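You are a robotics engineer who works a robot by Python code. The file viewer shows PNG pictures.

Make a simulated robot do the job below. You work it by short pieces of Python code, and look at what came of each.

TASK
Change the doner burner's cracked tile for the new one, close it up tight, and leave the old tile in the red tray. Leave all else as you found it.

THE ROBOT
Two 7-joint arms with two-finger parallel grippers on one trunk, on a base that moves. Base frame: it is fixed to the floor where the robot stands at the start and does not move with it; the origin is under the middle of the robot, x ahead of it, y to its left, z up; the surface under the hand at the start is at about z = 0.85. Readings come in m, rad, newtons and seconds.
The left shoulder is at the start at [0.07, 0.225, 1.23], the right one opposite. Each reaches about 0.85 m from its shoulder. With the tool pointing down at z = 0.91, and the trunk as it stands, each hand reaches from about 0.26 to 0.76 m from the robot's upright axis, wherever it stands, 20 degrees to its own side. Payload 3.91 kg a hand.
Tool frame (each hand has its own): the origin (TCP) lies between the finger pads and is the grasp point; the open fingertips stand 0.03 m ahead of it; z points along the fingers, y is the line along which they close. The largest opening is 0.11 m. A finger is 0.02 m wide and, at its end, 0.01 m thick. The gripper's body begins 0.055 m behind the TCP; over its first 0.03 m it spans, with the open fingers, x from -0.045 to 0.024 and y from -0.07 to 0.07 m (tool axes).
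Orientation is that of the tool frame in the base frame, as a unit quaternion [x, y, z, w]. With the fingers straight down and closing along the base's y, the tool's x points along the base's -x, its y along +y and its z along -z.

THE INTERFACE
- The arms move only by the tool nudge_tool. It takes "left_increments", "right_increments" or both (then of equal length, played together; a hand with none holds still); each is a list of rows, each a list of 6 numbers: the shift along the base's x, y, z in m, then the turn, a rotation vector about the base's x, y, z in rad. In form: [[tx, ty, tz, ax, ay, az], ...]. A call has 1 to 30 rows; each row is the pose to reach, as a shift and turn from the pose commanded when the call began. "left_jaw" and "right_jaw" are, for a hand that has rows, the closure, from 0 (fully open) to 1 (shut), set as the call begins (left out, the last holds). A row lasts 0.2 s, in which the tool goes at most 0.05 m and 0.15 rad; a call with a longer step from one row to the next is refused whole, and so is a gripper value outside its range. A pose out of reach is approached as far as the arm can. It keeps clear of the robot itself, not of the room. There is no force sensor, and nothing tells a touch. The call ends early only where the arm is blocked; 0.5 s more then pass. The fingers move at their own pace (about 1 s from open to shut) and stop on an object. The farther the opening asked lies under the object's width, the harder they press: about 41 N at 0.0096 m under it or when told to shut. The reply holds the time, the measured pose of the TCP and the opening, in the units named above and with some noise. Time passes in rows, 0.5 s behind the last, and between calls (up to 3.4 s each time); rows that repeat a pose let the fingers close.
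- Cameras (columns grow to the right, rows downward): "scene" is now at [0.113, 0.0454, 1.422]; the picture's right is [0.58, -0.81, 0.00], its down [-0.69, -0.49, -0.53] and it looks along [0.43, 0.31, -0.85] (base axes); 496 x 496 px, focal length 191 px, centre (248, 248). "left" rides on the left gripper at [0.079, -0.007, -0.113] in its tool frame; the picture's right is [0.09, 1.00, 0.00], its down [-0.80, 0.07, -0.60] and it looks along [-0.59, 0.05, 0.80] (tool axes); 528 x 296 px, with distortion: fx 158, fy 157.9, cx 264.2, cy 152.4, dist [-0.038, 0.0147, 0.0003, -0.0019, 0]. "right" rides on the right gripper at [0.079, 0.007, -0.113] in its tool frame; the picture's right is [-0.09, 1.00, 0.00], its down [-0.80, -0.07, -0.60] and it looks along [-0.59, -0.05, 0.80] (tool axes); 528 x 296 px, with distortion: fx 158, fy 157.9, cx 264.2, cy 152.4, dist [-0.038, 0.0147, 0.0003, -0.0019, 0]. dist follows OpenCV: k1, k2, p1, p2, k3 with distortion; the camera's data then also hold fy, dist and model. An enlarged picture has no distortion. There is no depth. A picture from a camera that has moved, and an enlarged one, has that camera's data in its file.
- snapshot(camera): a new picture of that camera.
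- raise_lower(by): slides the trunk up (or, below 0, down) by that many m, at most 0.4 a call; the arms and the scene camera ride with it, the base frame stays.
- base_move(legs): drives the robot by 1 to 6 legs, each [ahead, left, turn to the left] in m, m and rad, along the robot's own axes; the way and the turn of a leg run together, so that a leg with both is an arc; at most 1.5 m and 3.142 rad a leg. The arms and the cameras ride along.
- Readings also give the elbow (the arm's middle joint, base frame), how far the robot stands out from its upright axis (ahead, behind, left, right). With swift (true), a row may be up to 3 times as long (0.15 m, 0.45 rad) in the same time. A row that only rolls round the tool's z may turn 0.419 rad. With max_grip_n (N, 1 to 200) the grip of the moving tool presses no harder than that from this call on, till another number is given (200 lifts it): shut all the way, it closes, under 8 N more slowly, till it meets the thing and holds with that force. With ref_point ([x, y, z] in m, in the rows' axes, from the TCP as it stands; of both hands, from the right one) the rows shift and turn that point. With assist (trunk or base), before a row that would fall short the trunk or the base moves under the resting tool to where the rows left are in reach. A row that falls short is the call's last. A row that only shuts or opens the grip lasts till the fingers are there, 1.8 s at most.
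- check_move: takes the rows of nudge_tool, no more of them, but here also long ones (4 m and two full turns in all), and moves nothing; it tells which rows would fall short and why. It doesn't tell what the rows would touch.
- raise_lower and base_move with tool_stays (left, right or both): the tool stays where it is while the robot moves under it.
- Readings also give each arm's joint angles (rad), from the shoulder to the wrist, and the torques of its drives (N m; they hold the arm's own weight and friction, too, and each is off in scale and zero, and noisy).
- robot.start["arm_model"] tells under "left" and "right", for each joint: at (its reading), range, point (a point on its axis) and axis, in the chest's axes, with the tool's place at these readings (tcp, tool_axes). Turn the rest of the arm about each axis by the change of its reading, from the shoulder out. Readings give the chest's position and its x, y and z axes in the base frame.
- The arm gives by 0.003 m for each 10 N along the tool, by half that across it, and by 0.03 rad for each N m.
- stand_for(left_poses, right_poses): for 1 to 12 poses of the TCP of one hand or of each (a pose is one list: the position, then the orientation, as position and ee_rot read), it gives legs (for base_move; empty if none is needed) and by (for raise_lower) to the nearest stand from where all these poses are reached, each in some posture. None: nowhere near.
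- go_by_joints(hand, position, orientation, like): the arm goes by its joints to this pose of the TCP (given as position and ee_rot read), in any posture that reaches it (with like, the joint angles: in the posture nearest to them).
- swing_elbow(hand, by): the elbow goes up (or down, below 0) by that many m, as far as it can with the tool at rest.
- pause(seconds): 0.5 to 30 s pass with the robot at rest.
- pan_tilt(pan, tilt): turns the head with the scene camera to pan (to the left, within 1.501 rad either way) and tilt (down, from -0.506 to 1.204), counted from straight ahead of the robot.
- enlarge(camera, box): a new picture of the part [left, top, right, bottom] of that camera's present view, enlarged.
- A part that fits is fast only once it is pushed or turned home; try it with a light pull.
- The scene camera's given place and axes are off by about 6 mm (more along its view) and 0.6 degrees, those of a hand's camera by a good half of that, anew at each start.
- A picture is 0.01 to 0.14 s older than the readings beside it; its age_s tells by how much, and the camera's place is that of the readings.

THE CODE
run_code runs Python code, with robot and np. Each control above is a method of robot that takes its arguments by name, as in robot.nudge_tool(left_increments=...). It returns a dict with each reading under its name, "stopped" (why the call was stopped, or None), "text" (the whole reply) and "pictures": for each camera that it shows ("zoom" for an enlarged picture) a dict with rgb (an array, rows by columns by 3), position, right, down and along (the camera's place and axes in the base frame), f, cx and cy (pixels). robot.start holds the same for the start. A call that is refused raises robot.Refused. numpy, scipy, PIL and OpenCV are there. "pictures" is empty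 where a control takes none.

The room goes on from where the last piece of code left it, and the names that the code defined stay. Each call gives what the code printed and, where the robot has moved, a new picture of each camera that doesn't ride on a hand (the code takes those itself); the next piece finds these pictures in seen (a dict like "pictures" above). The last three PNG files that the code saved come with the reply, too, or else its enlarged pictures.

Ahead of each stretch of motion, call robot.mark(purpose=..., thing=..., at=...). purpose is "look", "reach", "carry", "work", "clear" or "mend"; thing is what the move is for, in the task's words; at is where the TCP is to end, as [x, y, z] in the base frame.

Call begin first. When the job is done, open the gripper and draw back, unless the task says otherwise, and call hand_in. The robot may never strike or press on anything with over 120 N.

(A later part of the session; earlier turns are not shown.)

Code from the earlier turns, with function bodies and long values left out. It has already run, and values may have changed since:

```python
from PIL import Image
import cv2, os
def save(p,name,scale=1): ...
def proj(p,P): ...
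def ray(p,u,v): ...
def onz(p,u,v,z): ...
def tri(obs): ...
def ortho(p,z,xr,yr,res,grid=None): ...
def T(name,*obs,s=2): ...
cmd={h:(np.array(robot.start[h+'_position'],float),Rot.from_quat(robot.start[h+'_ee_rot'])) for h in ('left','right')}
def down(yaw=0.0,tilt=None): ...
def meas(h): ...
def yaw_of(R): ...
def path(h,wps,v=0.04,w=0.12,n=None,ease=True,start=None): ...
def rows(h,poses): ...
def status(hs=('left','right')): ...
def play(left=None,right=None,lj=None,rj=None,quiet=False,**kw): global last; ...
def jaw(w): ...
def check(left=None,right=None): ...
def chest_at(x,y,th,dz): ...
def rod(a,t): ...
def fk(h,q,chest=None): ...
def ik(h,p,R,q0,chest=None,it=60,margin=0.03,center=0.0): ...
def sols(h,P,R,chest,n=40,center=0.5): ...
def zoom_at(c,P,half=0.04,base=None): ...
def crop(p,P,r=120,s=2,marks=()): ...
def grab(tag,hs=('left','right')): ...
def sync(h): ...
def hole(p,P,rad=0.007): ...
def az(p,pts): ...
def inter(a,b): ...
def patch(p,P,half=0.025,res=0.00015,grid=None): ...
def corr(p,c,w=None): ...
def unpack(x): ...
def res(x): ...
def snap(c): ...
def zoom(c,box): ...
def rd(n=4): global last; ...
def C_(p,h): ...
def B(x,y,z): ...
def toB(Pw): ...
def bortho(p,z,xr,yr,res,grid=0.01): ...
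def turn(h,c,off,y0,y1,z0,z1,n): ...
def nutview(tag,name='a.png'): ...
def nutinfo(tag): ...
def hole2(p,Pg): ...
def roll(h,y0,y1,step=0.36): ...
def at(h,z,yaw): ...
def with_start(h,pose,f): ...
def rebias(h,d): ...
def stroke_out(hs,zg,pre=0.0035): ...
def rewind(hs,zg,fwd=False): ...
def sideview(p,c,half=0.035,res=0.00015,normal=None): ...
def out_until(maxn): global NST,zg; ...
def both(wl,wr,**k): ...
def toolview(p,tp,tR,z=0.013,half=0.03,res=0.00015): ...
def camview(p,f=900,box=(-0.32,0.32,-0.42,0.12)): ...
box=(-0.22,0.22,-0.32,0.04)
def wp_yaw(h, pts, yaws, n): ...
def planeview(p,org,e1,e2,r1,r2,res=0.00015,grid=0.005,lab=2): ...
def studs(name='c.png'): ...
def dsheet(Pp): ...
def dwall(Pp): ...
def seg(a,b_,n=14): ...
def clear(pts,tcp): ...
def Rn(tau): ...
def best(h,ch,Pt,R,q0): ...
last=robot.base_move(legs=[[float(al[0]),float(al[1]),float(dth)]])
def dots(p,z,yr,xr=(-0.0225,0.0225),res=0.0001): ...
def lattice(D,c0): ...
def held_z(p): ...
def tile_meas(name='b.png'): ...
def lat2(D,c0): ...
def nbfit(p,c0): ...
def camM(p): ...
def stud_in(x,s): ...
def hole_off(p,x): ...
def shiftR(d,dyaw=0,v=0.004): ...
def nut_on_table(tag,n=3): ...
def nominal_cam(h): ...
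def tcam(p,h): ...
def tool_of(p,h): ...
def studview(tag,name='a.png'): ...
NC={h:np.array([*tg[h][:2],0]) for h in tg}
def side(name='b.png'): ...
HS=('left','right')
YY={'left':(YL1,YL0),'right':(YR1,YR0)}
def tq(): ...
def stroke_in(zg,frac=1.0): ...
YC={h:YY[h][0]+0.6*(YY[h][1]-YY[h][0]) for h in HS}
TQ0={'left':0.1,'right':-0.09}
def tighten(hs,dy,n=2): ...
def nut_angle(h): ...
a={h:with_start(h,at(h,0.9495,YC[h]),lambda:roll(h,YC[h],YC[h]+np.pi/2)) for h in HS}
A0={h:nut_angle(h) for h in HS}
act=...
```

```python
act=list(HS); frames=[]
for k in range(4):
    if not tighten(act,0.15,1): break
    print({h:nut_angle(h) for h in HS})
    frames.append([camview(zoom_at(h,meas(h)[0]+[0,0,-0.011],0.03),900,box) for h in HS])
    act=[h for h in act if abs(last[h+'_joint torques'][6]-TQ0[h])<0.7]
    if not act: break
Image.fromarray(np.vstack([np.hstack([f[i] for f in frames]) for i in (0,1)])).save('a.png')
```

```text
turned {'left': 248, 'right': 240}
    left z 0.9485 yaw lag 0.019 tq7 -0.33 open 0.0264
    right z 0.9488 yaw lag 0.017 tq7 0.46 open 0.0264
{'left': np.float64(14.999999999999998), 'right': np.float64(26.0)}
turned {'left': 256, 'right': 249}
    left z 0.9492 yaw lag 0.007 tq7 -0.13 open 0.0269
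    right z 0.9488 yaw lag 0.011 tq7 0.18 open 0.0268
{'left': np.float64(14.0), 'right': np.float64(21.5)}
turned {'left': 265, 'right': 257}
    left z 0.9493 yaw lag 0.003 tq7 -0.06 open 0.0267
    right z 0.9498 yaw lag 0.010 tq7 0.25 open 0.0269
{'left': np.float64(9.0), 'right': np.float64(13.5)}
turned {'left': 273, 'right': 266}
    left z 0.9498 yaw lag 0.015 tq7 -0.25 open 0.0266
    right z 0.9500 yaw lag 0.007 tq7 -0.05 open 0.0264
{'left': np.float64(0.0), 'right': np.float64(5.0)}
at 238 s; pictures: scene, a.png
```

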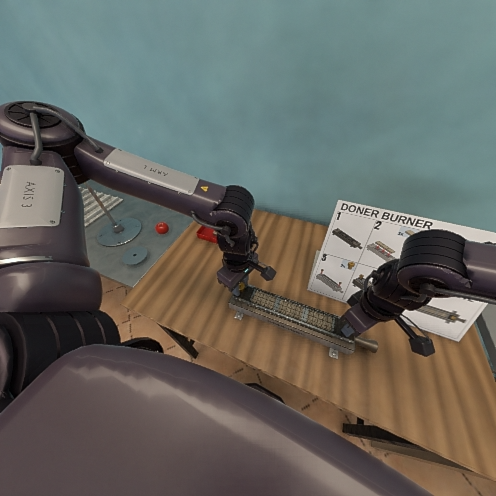

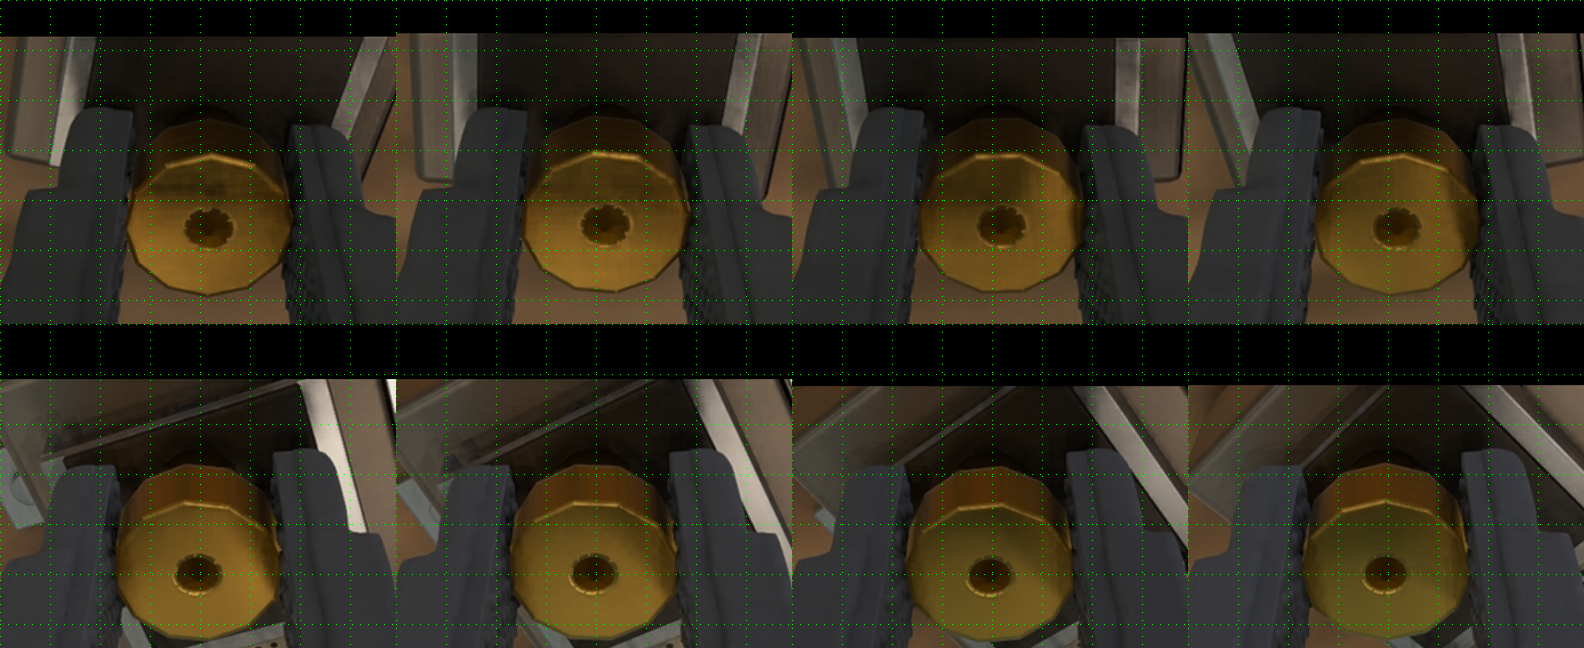

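```python
robot.mark(purpose='clear',thing="burner's thumb nuts",at=[0.40,0.02,1.08])
play([cmd['left']],[cmd['right']],lj=jaw(0.04),rj=jaw(0.04),quiet=True); print(last['left_opening'],last['right_opening'])
a0=cmd['left'][0]; b0=cmd['right'][0]
pl,pr=both([([a0[0],a0[1],0.985],None)],[([b0[0],b0[1],0.985],None)],v=0.02)
pl2=path('left',[([a0[0],a0[1],0.99],None),([0.40,0.45,1.07],None)],v=0.035); pr2=path('right',[([b0[0],b0[1],0.99],None),([0.41,0.02,1.07],None)],v=0.035,n=len(pl2))
a=robot.check_move(left_increments=rows('left',pl2),right_increments=rows('right',pr2))['text']; print(a)
assert 'every row' in a
k=next(i for i,(p,_) in enumerate(pl2) if p[2]>0.97)+1
play(pl2[:k],pr2[:k],quiet=True); play(pl2[k:],pr2[k:],lj=0,rj=0)
F=studs('a.png'); save(zoom_at('scene',B(0,0,0.9),0.24),'b.png',2)
Image.fromarray(np.hstack([zoom_at('scene',[0.61,0.61,0.86],0.1)['rgb'],snap('scene')['rgb']])).resize((1488,744)).save('c.png')
```

```text
0.0403 0.0393
every row is in reach
left pos [0.4002 0.4511 1.071 ] err mm [0.2 1.1 1. ] rot err [-0.002  0.006 -0.005] yaw 1.315 open 0.11 
   q [2.485, 0.929, -2.276, 2.154, -1.361, 0.464, -2.316] tq [12.43, -5.47, 7.66, -2.43, 0.06, 0.05, 0.16]
right pos [0.4116 0.019  1.0698] err mm [ 1.6 -1.  -0.2] rot err [0.004 0.002 0.005] yaw 0.932 open 0.1097 
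   q [2.347, 0.775, -2.117, 2.124, -1.312, 0.468, 1.902] tq [11.04, -3.1, 7.41, -3.73, 0.24, -0.02, -0.09]
at 243 s; pictures: scene, a.png, b.png, c.png
```

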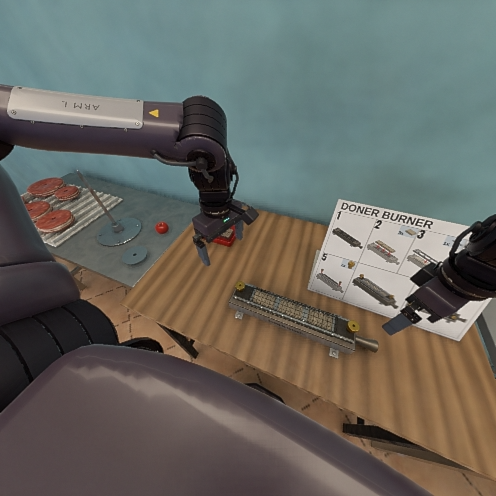

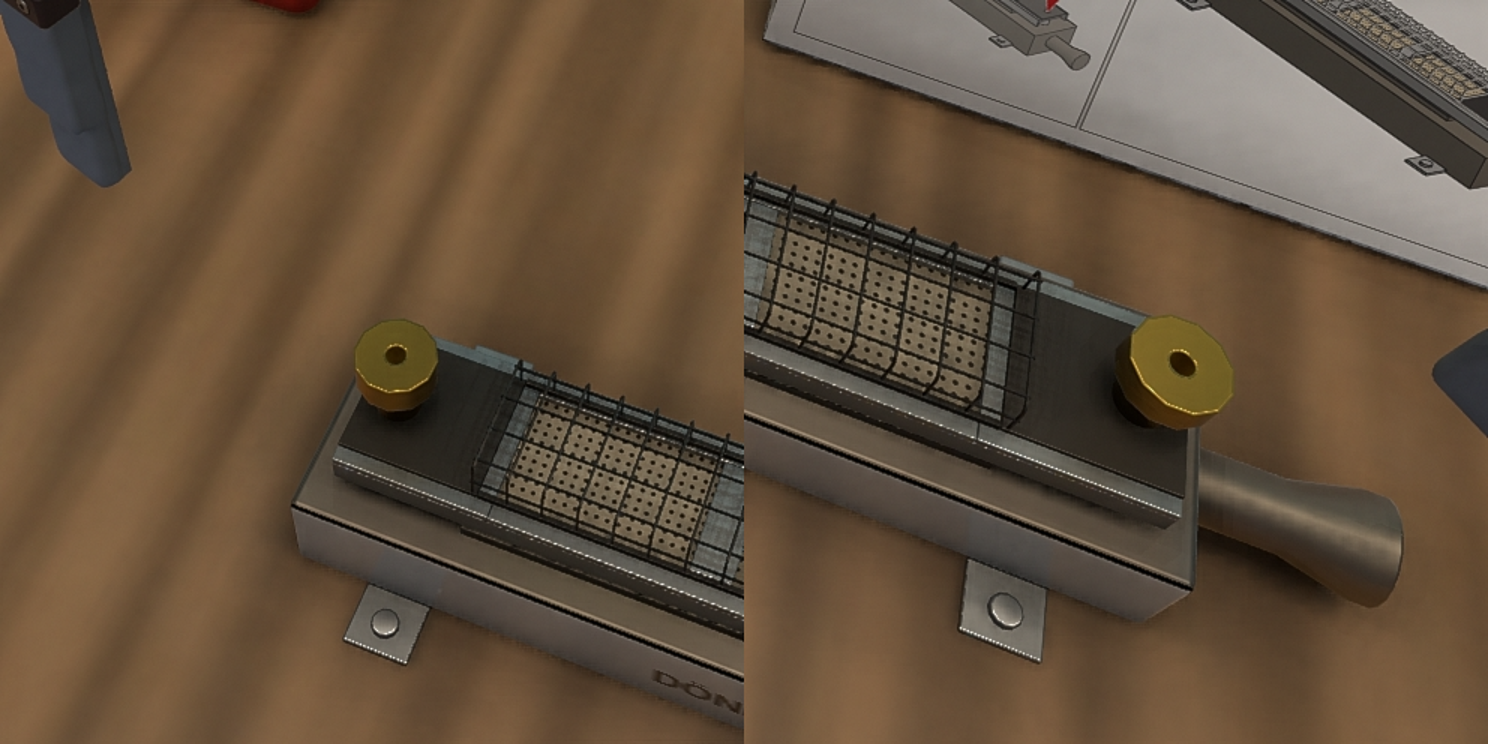

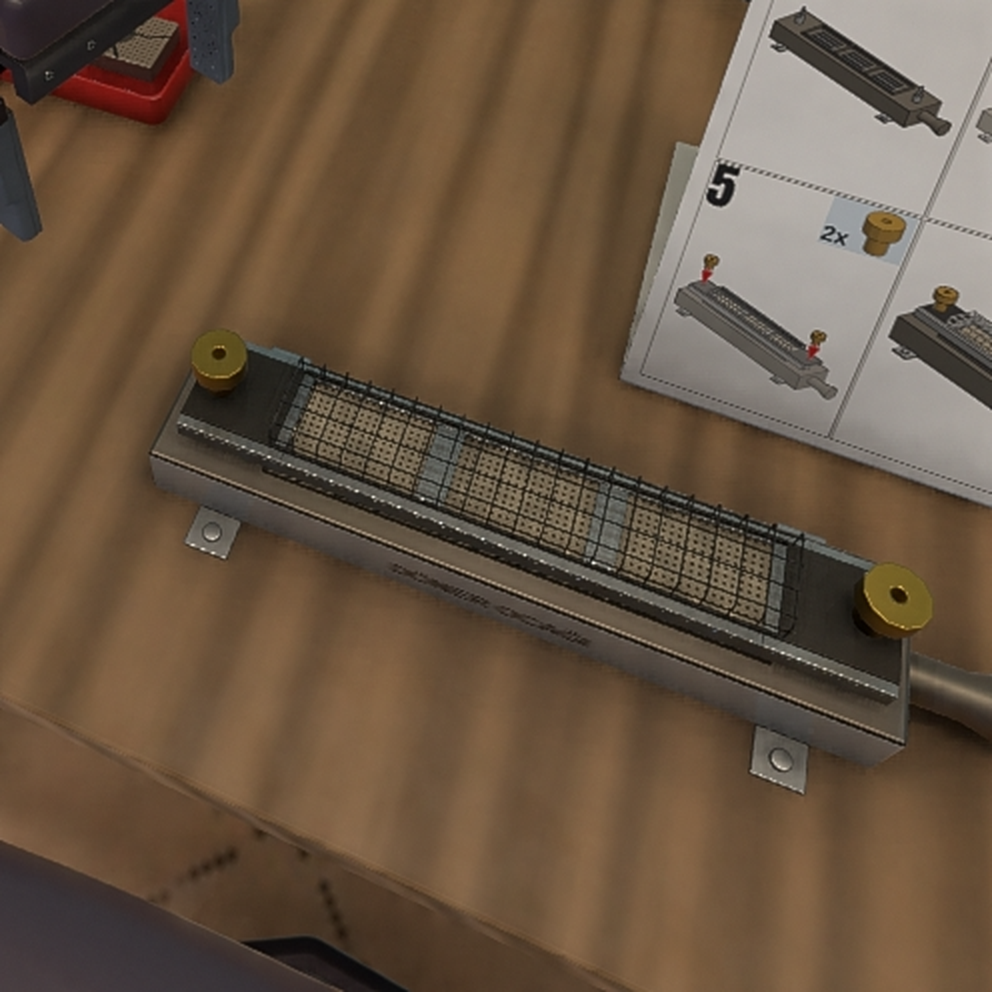

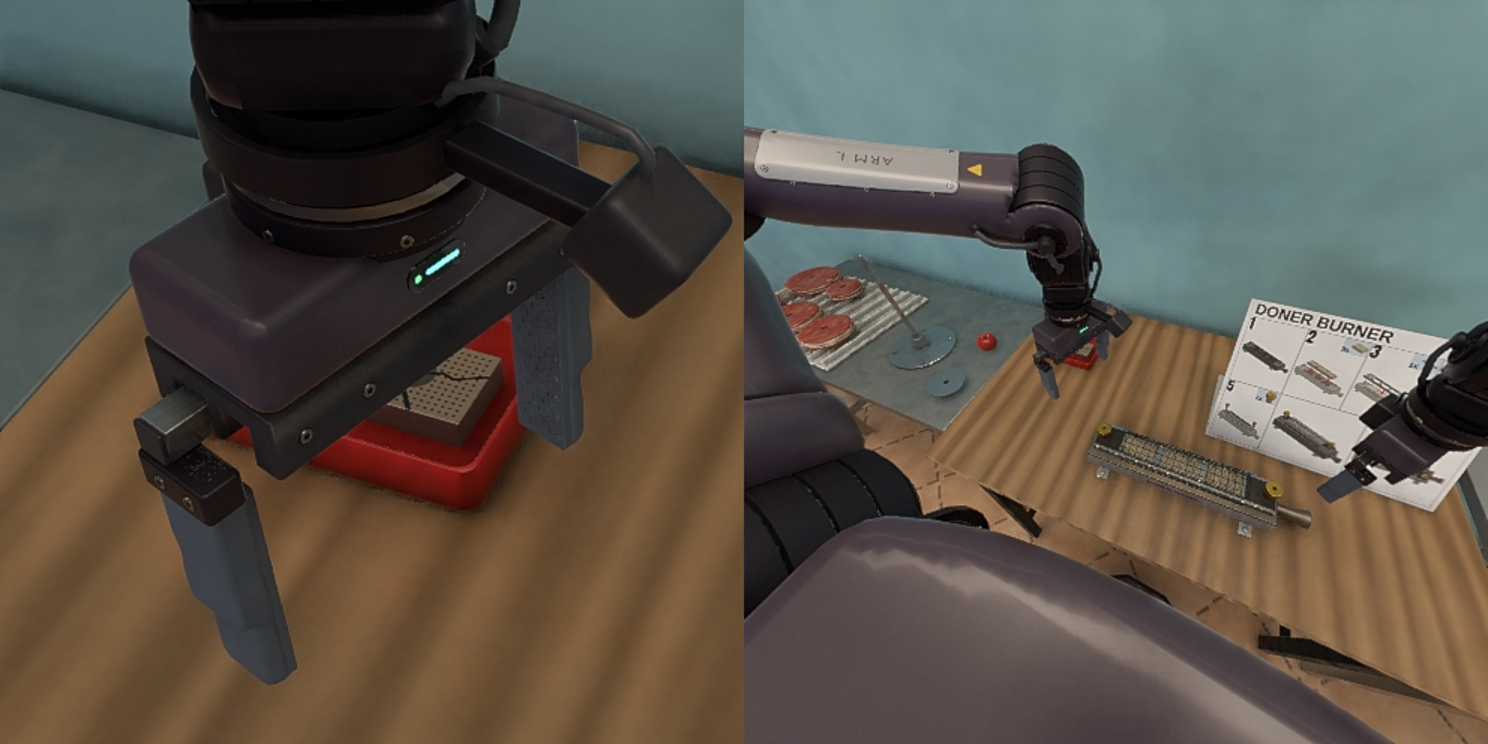

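Request:
hand_in()

```text
Handed in.
```

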